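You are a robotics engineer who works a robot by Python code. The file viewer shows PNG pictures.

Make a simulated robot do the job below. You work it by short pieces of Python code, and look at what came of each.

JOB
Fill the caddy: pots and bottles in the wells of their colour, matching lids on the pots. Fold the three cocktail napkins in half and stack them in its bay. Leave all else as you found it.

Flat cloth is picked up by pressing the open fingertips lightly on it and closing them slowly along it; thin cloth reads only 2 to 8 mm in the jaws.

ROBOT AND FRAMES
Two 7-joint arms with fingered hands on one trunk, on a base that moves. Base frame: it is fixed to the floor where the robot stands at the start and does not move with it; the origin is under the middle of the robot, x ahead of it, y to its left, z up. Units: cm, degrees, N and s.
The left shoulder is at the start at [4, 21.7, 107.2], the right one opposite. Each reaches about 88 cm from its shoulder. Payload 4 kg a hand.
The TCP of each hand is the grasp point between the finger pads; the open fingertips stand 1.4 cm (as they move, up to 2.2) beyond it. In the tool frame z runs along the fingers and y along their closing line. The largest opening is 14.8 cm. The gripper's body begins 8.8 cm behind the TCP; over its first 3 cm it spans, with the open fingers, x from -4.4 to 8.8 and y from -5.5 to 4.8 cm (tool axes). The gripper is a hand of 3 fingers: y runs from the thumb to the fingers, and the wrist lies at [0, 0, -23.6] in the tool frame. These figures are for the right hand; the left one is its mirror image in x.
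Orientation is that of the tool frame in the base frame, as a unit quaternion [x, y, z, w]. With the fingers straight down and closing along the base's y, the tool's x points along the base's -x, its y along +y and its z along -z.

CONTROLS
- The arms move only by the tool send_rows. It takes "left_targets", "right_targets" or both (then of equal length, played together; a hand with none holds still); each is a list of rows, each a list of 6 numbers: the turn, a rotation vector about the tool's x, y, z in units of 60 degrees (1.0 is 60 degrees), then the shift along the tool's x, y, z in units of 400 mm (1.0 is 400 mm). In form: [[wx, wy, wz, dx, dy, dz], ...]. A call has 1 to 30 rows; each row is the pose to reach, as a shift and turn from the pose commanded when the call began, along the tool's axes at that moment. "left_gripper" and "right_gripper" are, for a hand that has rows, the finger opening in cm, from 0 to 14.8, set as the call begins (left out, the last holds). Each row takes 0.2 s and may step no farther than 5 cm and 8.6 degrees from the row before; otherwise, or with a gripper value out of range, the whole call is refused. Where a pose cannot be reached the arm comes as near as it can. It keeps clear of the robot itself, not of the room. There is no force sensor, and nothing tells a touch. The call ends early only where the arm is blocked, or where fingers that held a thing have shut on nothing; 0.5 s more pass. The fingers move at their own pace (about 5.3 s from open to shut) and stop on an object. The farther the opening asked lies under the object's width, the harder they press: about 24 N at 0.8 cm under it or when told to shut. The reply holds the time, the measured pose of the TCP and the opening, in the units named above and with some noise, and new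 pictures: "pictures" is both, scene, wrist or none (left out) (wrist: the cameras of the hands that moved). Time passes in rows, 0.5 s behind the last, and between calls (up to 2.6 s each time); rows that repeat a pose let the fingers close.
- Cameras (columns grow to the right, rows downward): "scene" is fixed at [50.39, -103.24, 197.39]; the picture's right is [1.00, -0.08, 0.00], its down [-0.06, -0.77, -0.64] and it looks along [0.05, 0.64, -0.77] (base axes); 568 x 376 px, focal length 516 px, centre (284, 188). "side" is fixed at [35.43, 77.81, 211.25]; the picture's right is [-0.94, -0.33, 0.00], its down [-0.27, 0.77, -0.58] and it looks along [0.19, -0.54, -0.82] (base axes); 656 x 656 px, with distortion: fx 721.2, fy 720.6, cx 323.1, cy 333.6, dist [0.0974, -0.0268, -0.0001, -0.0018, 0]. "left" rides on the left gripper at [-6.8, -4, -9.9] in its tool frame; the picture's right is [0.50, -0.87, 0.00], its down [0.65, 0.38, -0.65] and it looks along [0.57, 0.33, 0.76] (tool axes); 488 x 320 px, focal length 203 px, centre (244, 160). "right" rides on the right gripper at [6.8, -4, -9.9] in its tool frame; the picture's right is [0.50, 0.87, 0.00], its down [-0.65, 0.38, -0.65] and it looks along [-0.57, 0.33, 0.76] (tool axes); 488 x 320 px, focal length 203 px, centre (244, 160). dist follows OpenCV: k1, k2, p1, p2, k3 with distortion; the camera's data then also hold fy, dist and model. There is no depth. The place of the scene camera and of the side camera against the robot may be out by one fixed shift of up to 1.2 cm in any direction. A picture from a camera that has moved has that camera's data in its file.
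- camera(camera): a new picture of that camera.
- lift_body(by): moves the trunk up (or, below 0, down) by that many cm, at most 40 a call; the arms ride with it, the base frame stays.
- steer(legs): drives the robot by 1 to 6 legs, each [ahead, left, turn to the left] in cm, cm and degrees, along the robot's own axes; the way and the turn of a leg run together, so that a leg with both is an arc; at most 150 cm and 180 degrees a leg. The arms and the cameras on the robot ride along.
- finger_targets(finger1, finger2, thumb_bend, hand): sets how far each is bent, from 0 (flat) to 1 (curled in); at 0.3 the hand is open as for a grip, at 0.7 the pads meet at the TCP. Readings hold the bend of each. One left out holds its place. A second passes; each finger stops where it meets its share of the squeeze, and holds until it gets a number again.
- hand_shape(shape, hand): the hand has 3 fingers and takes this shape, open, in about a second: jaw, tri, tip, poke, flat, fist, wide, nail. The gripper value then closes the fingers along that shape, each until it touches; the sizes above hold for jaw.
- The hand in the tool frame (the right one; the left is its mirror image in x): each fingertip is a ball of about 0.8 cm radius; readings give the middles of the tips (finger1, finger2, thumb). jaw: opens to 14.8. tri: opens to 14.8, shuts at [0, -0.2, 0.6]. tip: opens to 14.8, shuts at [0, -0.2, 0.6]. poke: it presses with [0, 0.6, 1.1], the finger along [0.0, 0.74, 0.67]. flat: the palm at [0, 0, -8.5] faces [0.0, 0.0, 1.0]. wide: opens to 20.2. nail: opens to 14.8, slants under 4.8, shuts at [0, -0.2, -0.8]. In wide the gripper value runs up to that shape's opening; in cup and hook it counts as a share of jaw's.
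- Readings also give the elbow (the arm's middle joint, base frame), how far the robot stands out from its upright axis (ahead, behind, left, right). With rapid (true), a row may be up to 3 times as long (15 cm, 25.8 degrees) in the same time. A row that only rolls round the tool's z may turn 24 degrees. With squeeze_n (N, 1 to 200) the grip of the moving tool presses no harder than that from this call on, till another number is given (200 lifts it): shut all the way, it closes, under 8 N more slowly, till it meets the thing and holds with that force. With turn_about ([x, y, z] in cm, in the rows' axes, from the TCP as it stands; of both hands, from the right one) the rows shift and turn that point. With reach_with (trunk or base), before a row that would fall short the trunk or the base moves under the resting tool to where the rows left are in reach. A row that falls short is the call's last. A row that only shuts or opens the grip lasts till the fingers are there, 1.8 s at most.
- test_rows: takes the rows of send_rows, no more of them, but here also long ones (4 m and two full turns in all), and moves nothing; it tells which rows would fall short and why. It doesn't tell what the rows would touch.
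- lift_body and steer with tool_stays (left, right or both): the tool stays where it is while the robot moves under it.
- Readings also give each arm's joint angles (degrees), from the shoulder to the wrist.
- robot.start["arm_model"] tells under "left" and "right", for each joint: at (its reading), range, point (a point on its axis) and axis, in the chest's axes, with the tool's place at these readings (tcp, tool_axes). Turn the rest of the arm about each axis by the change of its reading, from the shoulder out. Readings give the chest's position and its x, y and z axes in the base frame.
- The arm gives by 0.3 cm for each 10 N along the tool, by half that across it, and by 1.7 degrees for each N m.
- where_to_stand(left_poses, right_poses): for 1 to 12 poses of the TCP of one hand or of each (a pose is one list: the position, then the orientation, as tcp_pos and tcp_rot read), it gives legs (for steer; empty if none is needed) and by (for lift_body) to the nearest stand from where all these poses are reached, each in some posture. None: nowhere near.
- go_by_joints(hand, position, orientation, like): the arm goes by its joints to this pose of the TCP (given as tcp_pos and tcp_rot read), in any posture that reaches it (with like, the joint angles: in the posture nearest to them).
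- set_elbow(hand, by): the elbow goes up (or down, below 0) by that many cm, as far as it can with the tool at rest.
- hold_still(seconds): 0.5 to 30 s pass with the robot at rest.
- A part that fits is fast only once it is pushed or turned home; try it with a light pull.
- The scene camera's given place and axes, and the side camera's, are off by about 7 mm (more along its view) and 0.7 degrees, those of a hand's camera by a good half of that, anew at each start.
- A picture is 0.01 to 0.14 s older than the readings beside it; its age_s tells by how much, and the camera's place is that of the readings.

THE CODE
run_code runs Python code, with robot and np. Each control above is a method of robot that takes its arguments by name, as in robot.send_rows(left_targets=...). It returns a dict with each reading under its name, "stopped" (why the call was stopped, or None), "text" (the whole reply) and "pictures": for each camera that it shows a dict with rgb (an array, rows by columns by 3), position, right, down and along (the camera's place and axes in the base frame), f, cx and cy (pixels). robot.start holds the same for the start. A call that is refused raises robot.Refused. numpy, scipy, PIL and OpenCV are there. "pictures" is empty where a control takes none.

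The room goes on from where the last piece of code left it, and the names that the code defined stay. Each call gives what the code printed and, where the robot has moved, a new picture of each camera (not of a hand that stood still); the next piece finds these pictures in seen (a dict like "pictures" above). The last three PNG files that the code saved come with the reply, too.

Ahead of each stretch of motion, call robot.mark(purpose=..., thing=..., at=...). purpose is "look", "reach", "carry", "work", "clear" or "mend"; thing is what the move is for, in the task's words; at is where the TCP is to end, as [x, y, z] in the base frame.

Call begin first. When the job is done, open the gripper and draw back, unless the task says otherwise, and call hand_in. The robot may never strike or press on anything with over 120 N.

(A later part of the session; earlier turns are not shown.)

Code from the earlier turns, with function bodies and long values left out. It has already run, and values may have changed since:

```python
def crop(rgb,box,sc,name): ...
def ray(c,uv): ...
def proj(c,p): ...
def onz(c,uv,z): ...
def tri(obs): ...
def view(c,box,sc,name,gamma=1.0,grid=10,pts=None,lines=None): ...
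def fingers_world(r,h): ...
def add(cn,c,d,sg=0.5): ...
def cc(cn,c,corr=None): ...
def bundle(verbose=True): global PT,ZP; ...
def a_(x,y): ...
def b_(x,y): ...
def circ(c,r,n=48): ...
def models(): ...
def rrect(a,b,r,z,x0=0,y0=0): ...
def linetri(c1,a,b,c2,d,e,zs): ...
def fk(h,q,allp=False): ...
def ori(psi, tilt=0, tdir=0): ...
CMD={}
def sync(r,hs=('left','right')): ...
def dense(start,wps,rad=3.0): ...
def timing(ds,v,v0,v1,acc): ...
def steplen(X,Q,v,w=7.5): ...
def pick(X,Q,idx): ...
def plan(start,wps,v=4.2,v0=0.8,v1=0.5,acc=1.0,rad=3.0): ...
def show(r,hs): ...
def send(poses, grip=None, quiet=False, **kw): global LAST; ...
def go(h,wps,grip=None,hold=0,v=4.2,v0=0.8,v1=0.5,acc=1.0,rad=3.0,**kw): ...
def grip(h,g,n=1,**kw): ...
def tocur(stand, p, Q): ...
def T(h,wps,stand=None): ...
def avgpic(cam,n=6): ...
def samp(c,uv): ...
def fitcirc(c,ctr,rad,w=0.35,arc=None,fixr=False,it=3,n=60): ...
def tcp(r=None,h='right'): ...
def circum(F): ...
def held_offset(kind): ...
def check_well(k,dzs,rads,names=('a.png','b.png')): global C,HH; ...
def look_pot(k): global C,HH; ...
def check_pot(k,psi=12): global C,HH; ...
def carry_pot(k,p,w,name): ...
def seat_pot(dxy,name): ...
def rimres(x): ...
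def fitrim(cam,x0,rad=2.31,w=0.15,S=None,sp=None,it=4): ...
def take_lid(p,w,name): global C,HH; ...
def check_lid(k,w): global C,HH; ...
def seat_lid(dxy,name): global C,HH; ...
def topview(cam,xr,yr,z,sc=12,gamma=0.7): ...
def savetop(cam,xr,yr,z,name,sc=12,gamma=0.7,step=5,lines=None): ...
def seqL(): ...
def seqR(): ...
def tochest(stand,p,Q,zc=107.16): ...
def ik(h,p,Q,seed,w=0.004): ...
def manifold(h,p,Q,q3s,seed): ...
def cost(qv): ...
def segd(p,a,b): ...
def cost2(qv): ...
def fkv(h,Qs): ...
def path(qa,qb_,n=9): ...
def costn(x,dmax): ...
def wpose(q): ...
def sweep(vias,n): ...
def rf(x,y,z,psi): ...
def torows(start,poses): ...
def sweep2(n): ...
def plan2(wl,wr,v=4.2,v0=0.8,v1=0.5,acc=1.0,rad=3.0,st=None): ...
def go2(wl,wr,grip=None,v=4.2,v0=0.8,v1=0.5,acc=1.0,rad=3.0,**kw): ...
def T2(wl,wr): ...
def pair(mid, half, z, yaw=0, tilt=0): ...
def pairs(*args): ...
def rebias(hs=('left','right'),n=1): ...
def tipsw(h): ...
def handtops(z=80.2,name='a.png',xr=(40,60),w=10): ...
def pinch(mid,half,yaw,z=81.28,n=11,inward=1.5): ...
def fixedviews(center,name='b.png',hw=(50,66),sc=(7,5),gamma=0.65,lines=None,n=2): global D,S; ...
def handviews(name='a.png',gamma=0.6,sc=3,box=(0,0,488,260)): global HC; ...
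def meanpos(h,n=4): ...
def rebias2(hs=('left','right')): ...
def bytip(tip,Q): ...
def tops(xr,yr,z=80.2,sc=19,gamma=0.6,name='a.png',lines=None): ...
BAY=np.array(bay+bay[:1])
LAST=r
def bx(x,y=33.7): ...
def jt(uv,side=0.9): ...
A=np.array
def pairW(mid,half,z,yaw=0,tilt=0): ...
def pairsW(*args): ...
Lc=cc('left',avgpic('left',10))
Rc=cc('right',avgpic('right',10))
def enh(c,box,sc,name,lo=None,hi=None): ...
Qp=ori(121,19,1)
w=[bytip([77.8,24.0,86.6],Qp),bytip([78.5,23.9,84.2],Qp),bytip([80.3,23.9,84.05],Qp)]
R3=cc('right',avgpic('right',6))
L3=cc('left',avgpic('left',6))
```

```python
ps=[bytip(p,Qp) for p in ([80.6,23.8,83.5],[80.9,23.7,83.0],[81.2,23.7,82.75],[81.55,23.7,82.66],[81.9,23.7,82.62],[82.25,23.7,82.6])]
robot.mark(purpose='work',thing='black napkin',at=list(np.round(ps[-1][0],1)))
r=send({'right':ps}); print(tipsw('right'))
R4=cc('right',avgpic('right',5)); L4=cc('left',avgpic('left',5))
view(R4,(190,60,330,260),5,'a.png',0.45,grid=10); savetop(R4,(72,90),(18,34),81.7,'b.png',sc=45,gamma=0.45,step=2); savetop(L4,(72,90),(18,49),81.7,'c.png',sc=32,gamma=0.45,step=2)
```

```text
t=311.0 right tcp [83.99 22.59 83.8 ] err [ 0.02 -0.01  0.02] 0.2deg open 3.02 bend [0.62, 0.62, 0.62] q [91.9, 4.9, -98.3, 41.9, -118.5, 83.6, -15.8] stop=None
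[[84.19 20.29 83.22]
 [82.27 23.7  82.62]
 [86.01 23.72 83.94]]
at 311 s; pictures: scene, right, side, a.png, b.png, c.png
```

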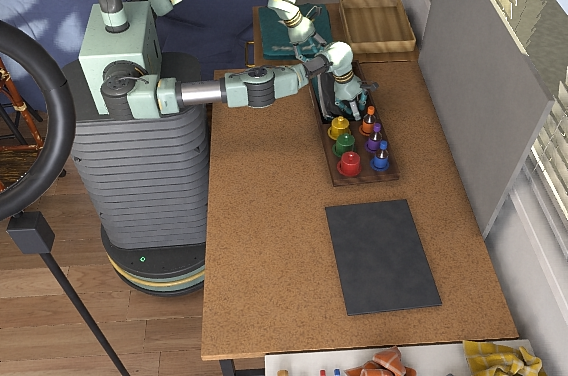

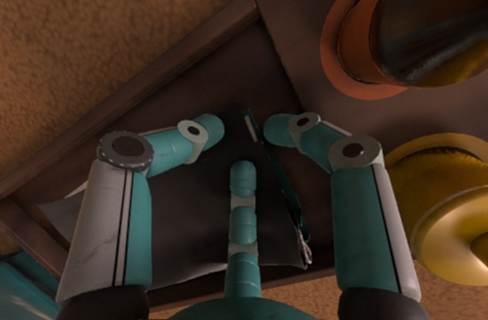

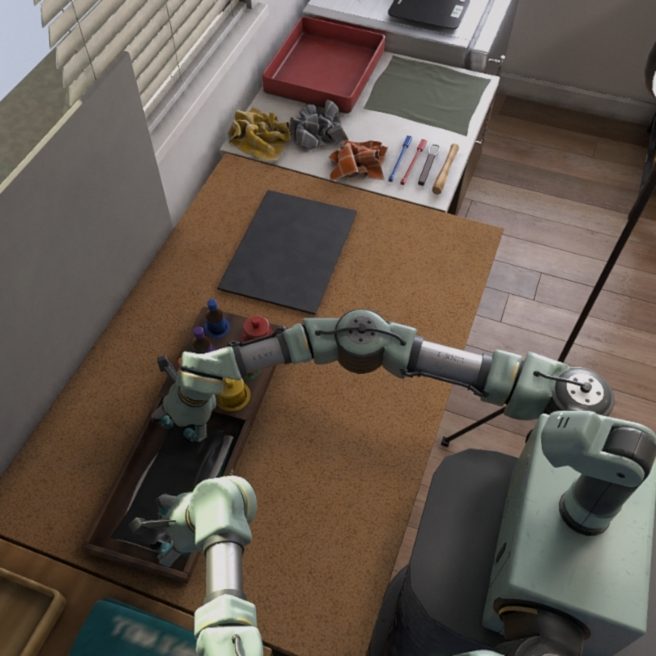

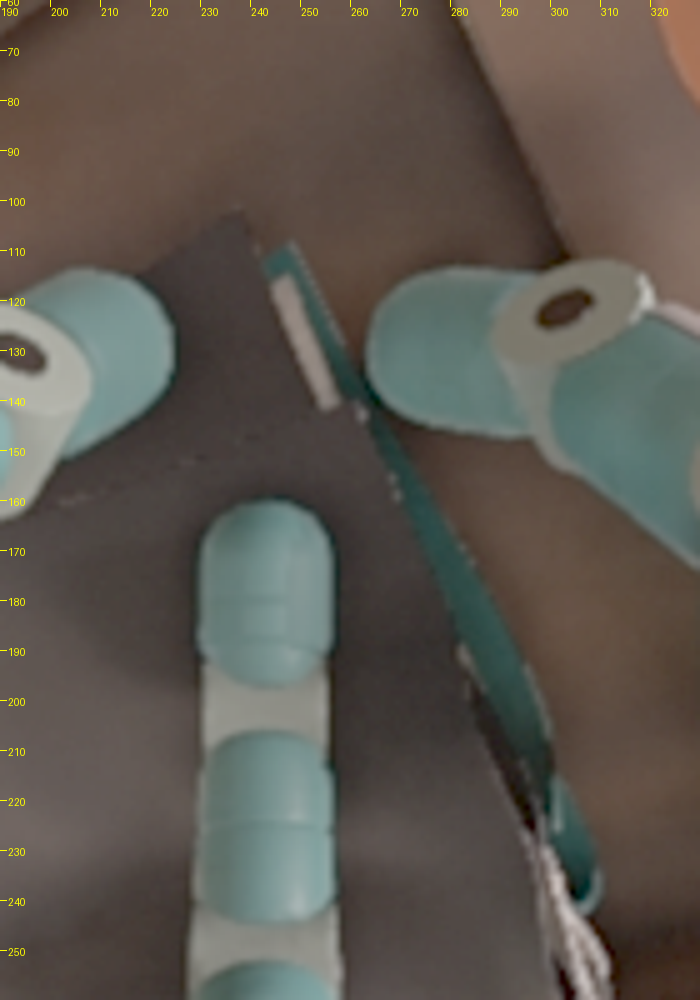

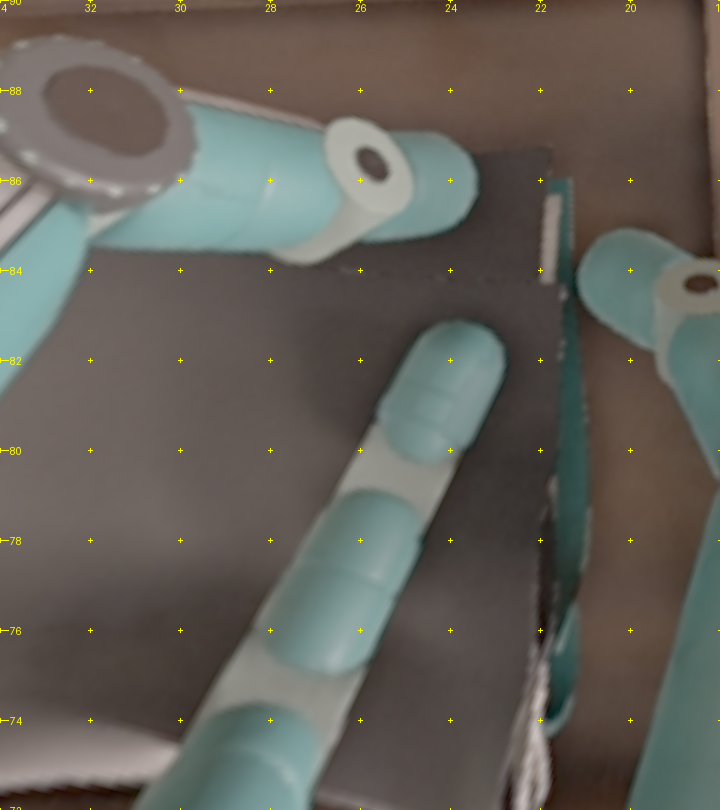

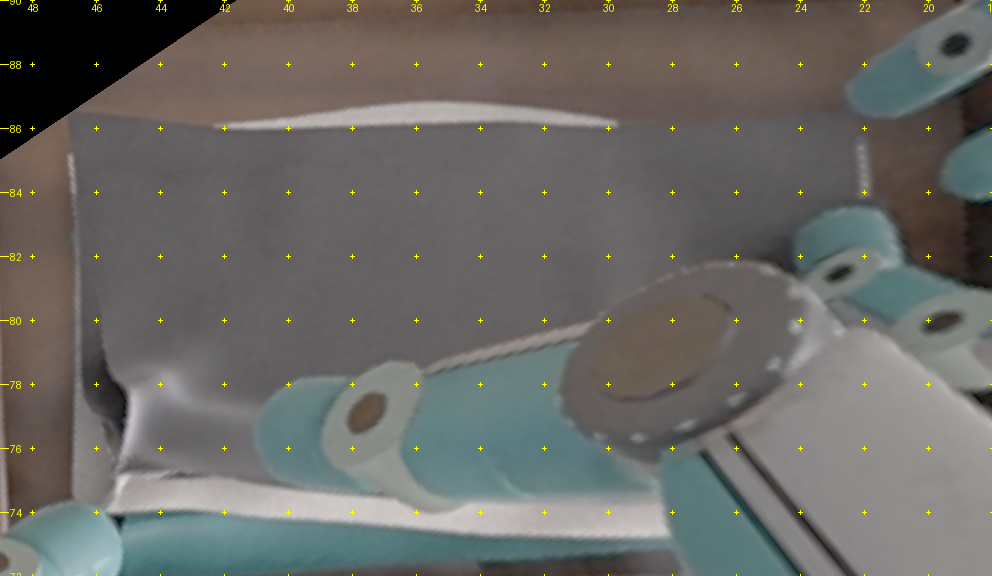

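```python
ps=[bytip(p,Qp) for p in ([82.25,23.7,82.45],[82.6,23.7,82.43],[82.95,23.7,82.43])]
r=send({'right':ps}); print(tipsw('right'))
R4=cc('right',avgpic('right',5)); L4=cc('left',avgpic('left',5))
savetop(R4,(72,90),(18,34),81.7,'b.png',sc=45,gamma=0.45,step=2); savetop(L4,(72,90),(18,49),81.7,'c.png',sc=32,gamma=0.45,step=2)
```

```text
t=312.2 right tcp [84.63 22.55 83.64] err [-0.04 -0.05  0.03] 0.1deg open 3.05 bend [0.62, 0.62, 0.62] q [91.4, 3.2, -98.0, 37.2, -117.6, 83.3, -18.8] stop=None
[[84.83 20.25 83.06]
 [82.93 23.56 82.43]
 [86.65 23.69 83.78]]
at 312 s; pictures: scene, right, side, b.png, c.png
```

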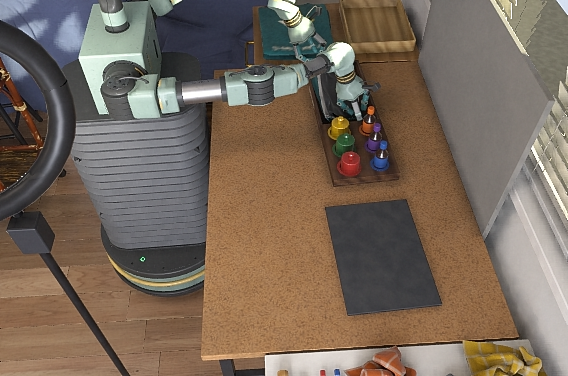

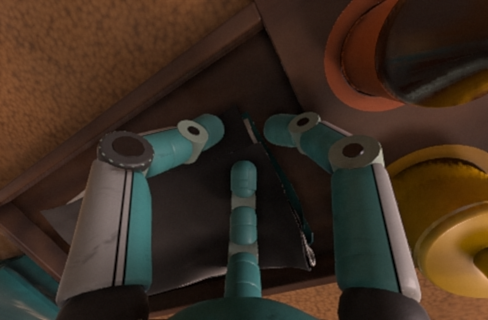

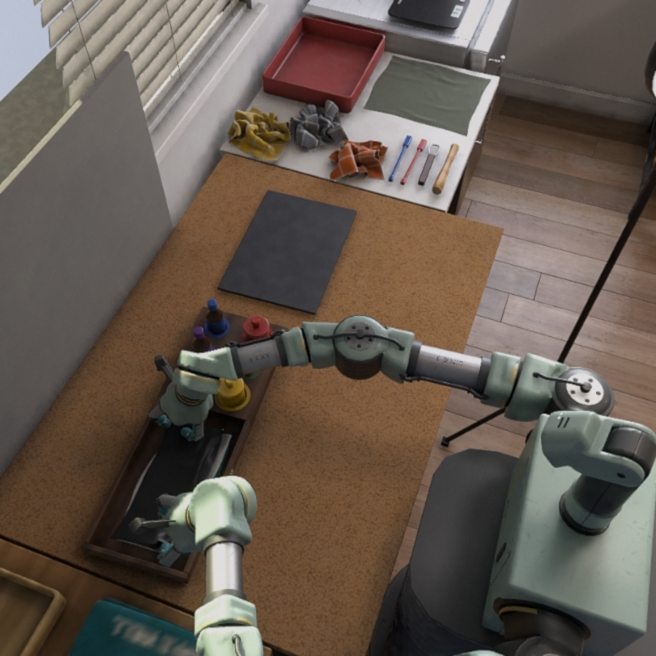

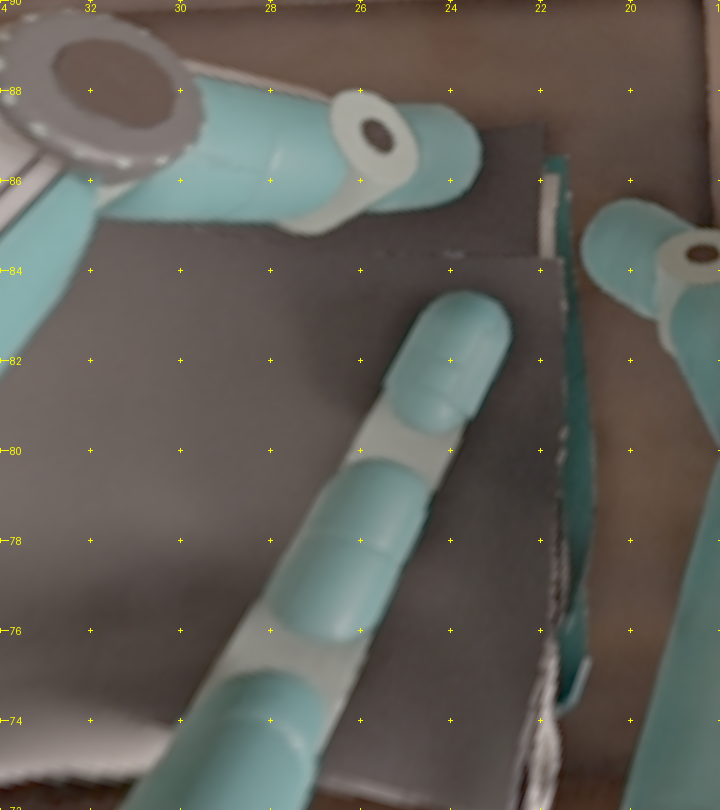

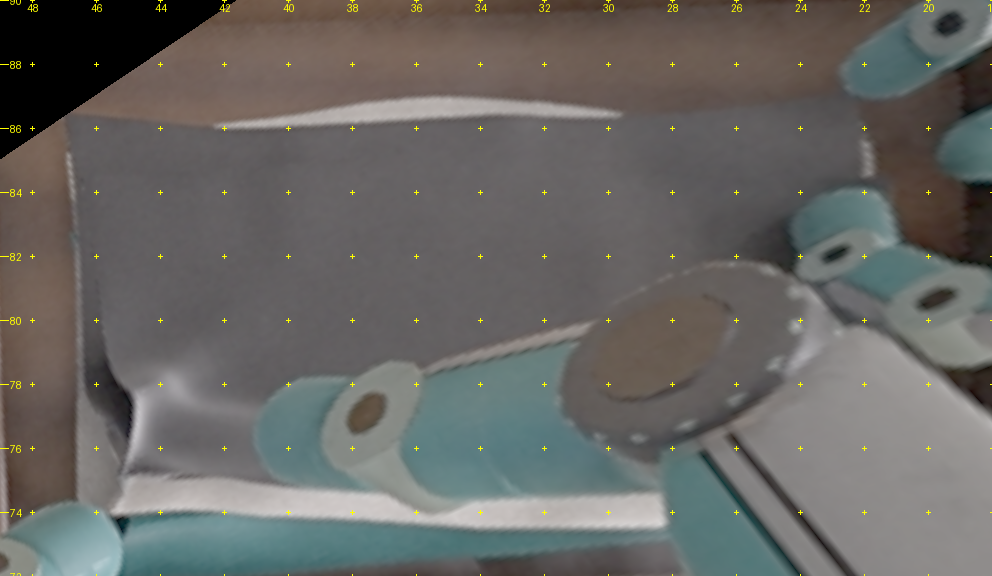

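```python
for n,a,b in (('crest',(249,72),(273,160)),('slope',(250,83),(275.5,175)),('kink',(257,99),(286,195)),('w',(263,107),(289.5,198)),('end',(261.5,124),(293.5,232))):
    print(n,tri([(Rc,A(a,float)),(R3,A(b,float))]))
S=cc('scene',avgpic('scene',6))
view(S,(315,95,365,125),20,'a.png',0.5,grid=5)
for uv in ((327,113),(330,111.5),(333,112),(336,113),(339,114.5)):
    o,d=ray(S,A(uv,float)); print(uv,o+d*(22.1-o[1])/d[1])
```

```text
crest (array([79.68, 21.69, 82.48]), [array([ 0., -0.]), array([-0.,  0.])])
slope (array([78.64, 21.93, 82.97]), [array([ 0.1, -0. ]), array([-0.1,  0. ])])
kink (array([76.97, 21.81, 83.43]), [array([ 0.5, -0.2]), array([-0.6,  0.2])])
w (array([76.12, 21.77, 82.66]), [array([-0.2,  0.1]), array([ 0.2, -0.1])])
end (array([74.7 , 22.13, 84.94]), [array([-0.1,  0. ]), array([ 0.1, -0. ])])
(327, 113) [74.35 22.1  84.19]
(330, 111.5) [75.31 22.1  84.75]
(333, 112) [76.31 22.1  84.44]
(336, 113) [77.34 22.1  83.92]
(339, 114.5) [78.38 22.1  83.17]
at 312 s; pictures: a.png
```

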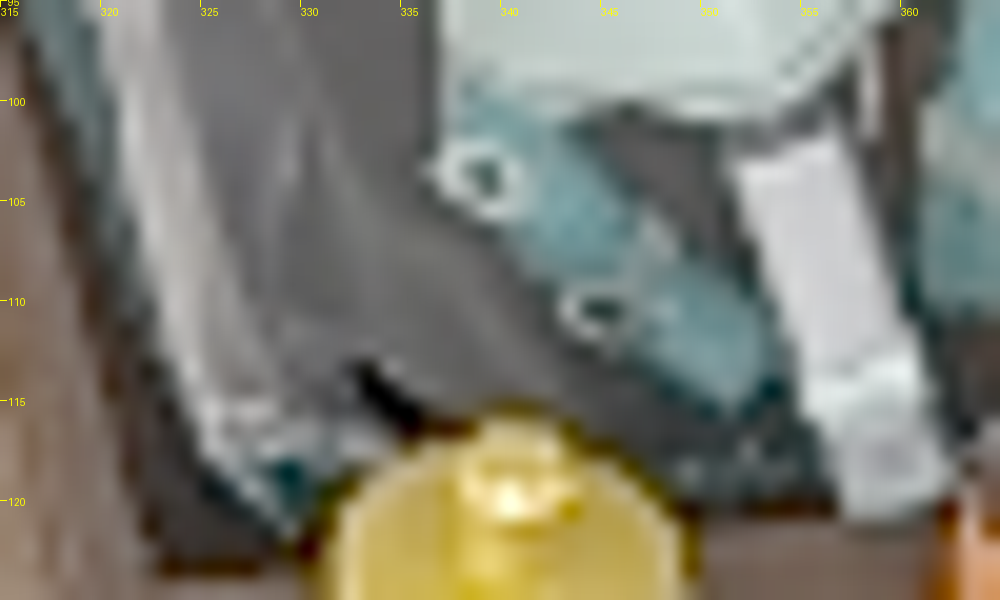

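```python
Qp2=ori(121,12,1)
w=[bytip([82.0,23.6,84.3],Qp),bytip([78.4,23.5,85.4],Qp2),bytip([77.8,23.5,83.7],Qp2)]
ps=plan(CMD['right'],w,1.6,0.6,0.5,0.6,1.0)
ps+=[bytip(p,Qp2) for p in ([78.2,23.5,83.47],[78.65,23.5,83.32],[79.1,23.5,83.17])]
robot.mark(purpose='work',thing='black napkin',at=list(np.round(ps[-1][0],1)))
r=send({'right':ps}); print(tipsw('right'))
R4=cc('right',avgpic('right',5)); L4=cc('left',avgpic('left',5))
savetop(R4,(72,90),(18,34),81.7,'b.png',sc=45,gamma=0.45,step=2); savetop(L4,(72,90),(18,49),81.7,'c.png',sc=32,gamma=0.45,step=2)
```

```text
t=314.6 right tcp [80.88 22.38 84.15] err [-0.07 -0.02  0.02] 0.1deg open 3.0 bend [0.62, 0.62, 0.62] q [93.6, 6.0, -99.7, 44.6, -115.4, 90.9, -18.6] stop=None
[[81.01 20.08 83.56]
 [79.03 23.58 83.1 ]
 [82.9  23.52 84.04]]
at 315 s; pictures: scene, right, side, b.png, c.png
```

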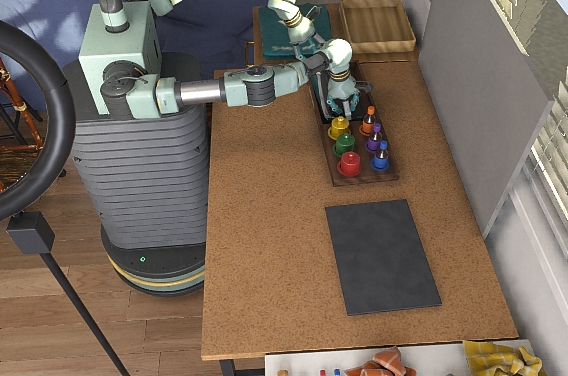

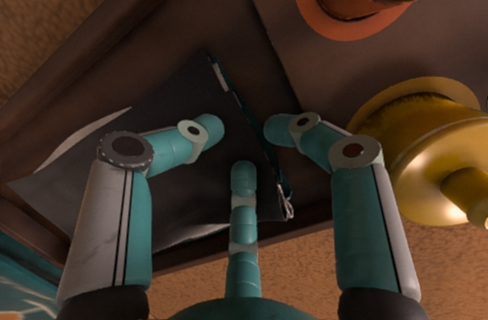

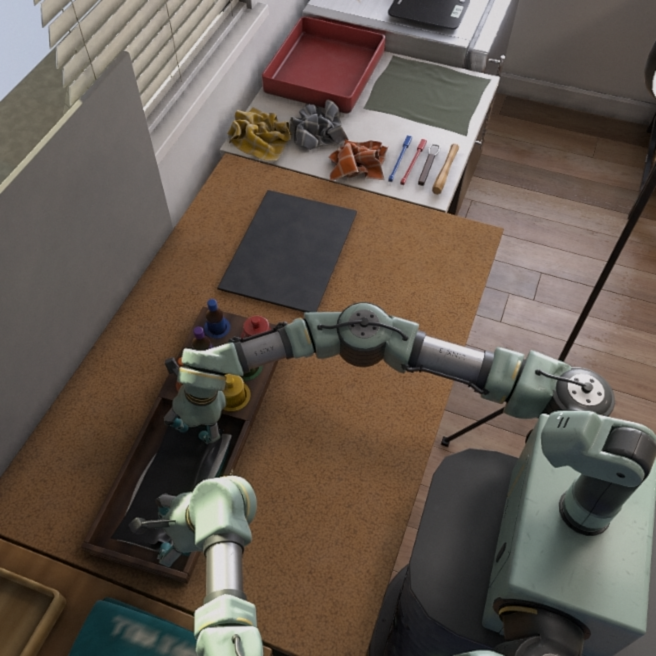

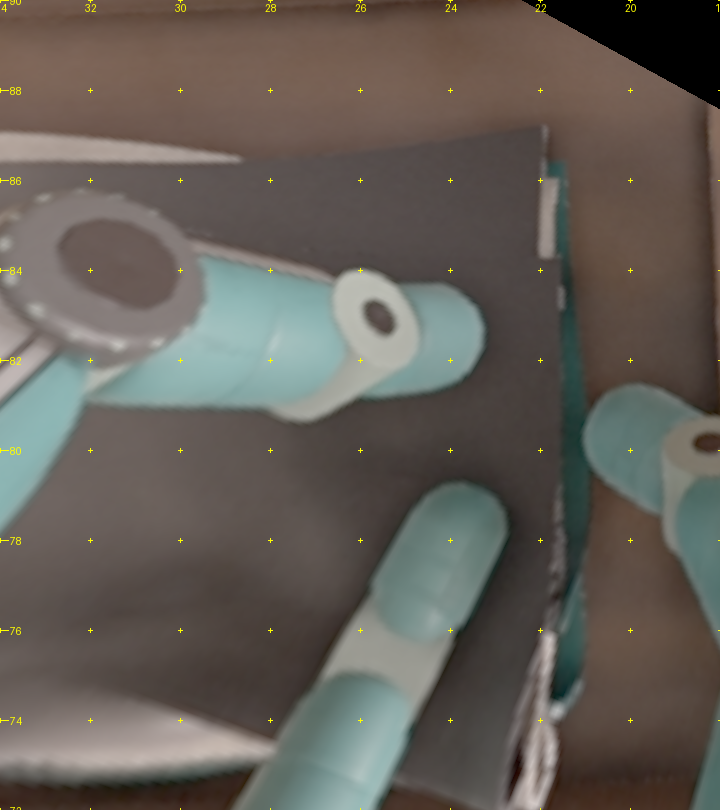

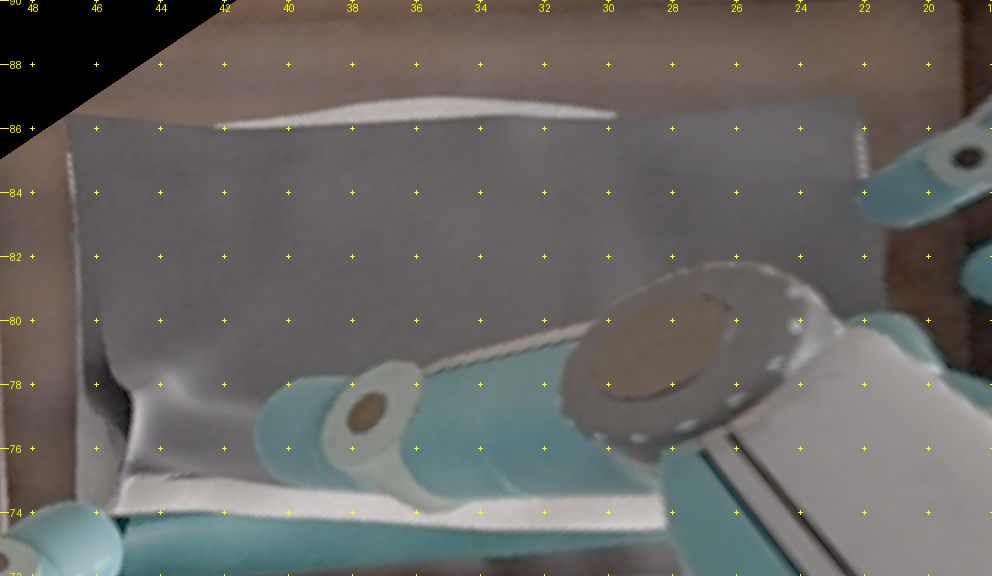

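```python
ps=[bytip(p,Qp2) for p in ([79.1,23.5,82.83],[79.45,23.5,82.72],[79.8,23.5,82.65],[80.15,23.5,82.6])]
r=send({'right':ps}); print(tipsw('right'))
R4=cc('right',avgpic('right',5)); L4=cc('left',avgpic('left',5))
savetop(R4,(72,90),(18,34),81.7,'b.png',sc=45,gamma=0.45,step=2); savetop(L4,(72,90),(18,49),81.7,'c.png',sc=32,gamma=0.45,step=2)
```

```text
t=315.8 right tcp [81.96 22.39 83.64] err [-0.04 -0.01  0.08] 0.2deg open 3.0 bend [0.62, 0.62, 0.62] q [92.6, 3.1, -99.7, 37.1, -114.4, 90.6, -23.0] stop=None
[[82.09 20.09 83.05]
 [80.11 23.59 82.59]
 [83.98 23.52 83.53]]
at 316 s; pictures: scene, right, side, b.png, c.png
```

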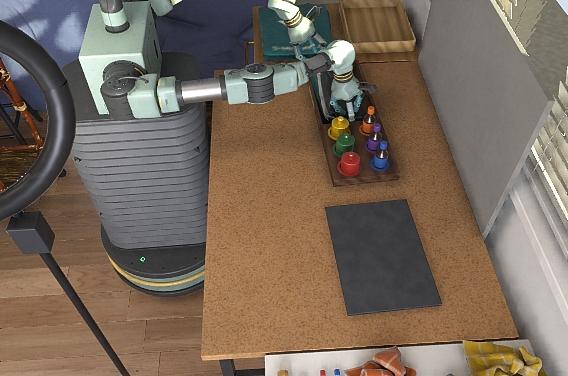

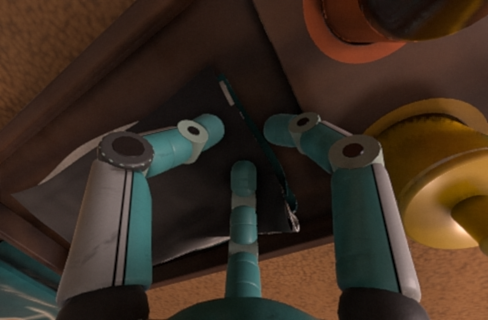

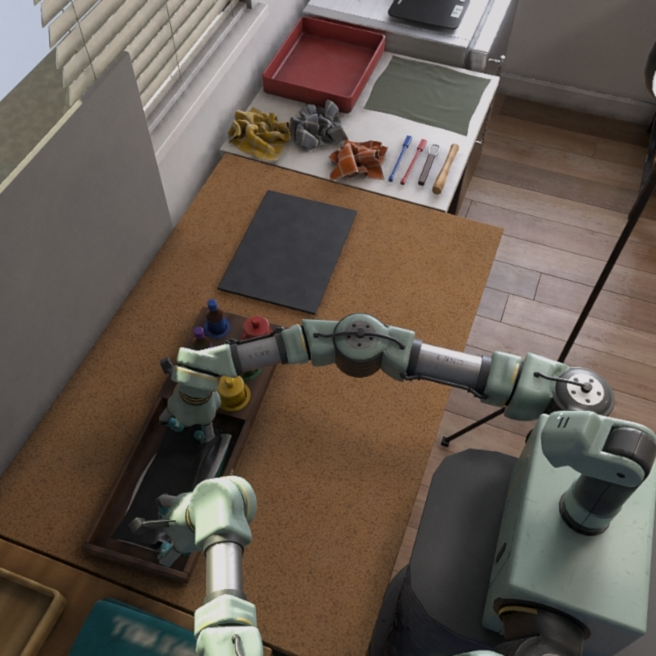

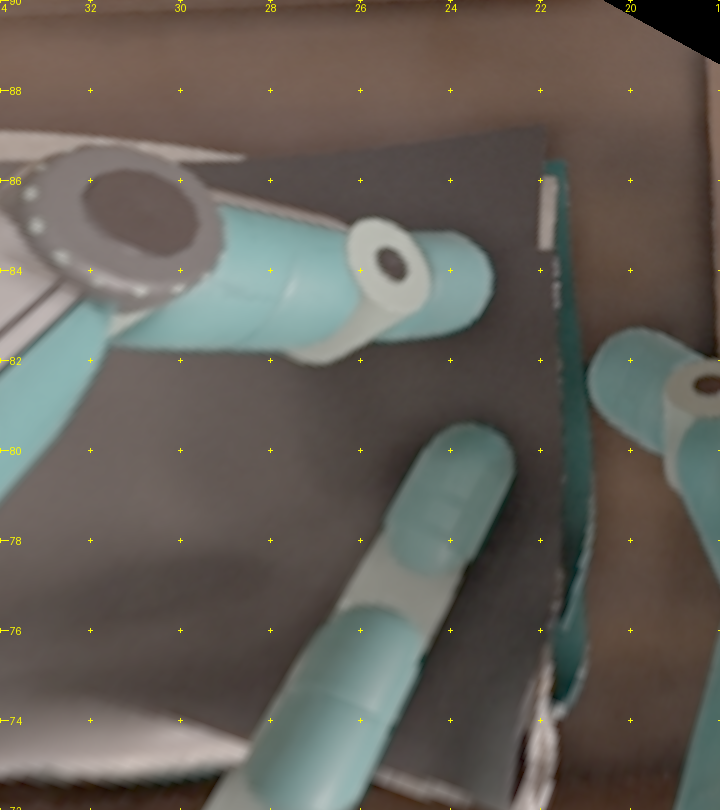

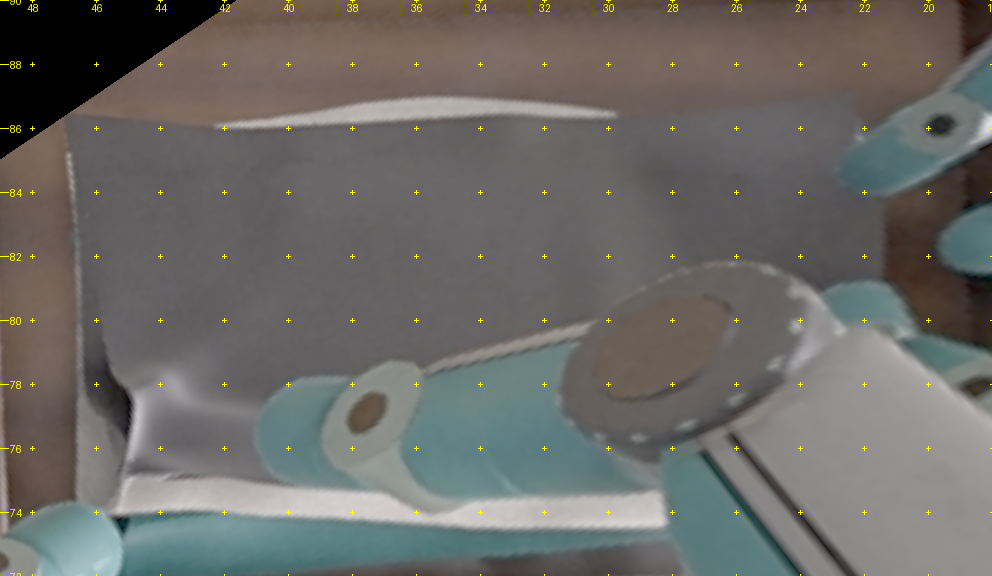

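```python
ps=[bytip(p,Qp2) for p in ([80.4,23.5,82.54],[80.7,23.5,82.53],[81.0,23.5,82.52],[81.25,23.5,82.52])]
r=send({'right':ps}); print(tipsw('right'))
R4=cc('right',avgpic('right',5)); L4=cc('left',avgpic('left',5))
savetop(R4,(72,90),(18,34),81.7,'b.png',sc=45,gamma=0.45,step=2); savetop(L4,(72,90),(18,49),81.7,'c.png',sc=32,gamma=0.45,step=2)
```

```text
t=318.1 right tcp [83.12 22.36 83.5 ] err [ 0.02 -0.04  0.02] 0.2deg open 3.0 bend [0.62, 0.62, 0.62] q [91.6, -1.5, -99.6, 25.8, -113.2, 90.9, -30.0] stop=None
[[83.25 20.06 82.91]
 [81.24 23.51 82.53]
 [85.14 23.49 83.39]]
at 318 s; pictures: scene, right, side, b.png, c.png
```

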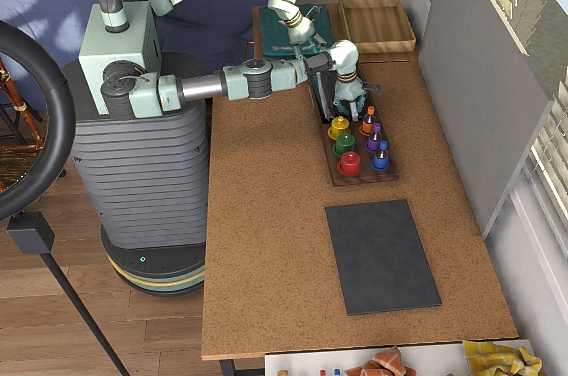

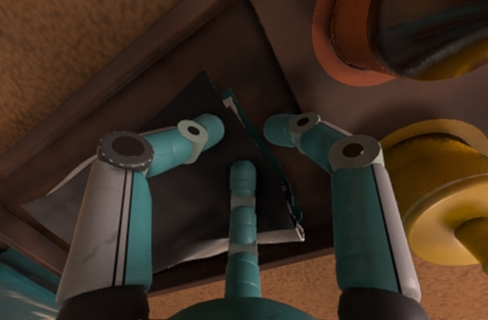

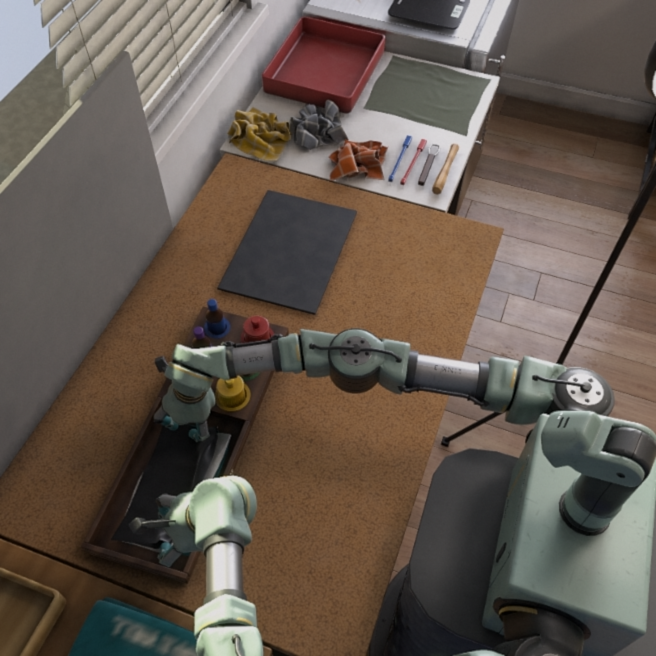

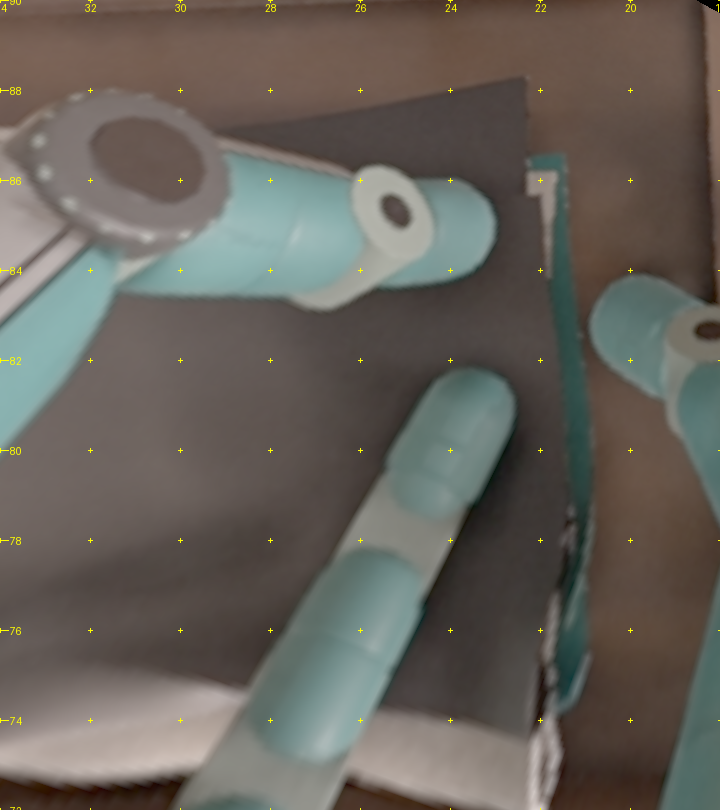

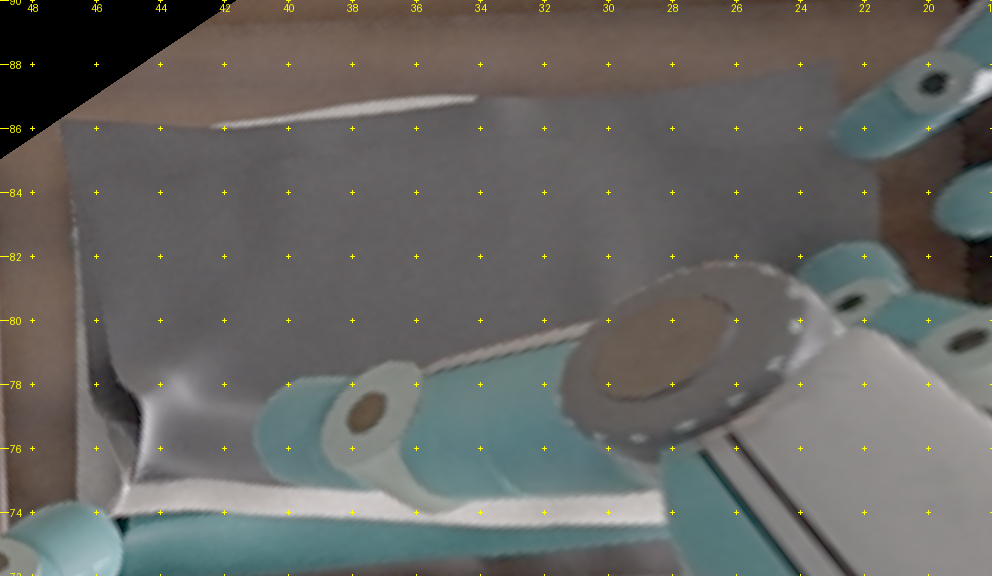

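```python
p=CMD['right'][0]
robot.mark(purpose='clear',thing='black napkin',at=[75,23.5,93.5])
r=go('right',[(p+A([-0.5,0.1,3.0]),Qp2),(A([75,23.5,93.5]),ori(121,25,1))],v=2.5,v0=0.6,v1=1.0,rad=2)
fixedviews((81,24,84),hw=(62,100),sc=(6,4),lines=[BAY],gamma=0.6,n=3); handviews(gamma=0.5); tops((69,92),(16,51),z=81.8,sc=22,lines=[BAY],name='c.png',gamma=0.55)
```

```text
t=321.1 right tcp [74.96 23.45 93.52] err [-0.04 -0.05  0.02] 0.1deg open 3.02 bend [0.62, 0.62, 0.62] q [104.8, 18.6, -99.3, 83.9, -125.5, 90.8, 9.6] stop=None
at 321 s; pictures: scene, right, side, b.png, a.png, c.png
```

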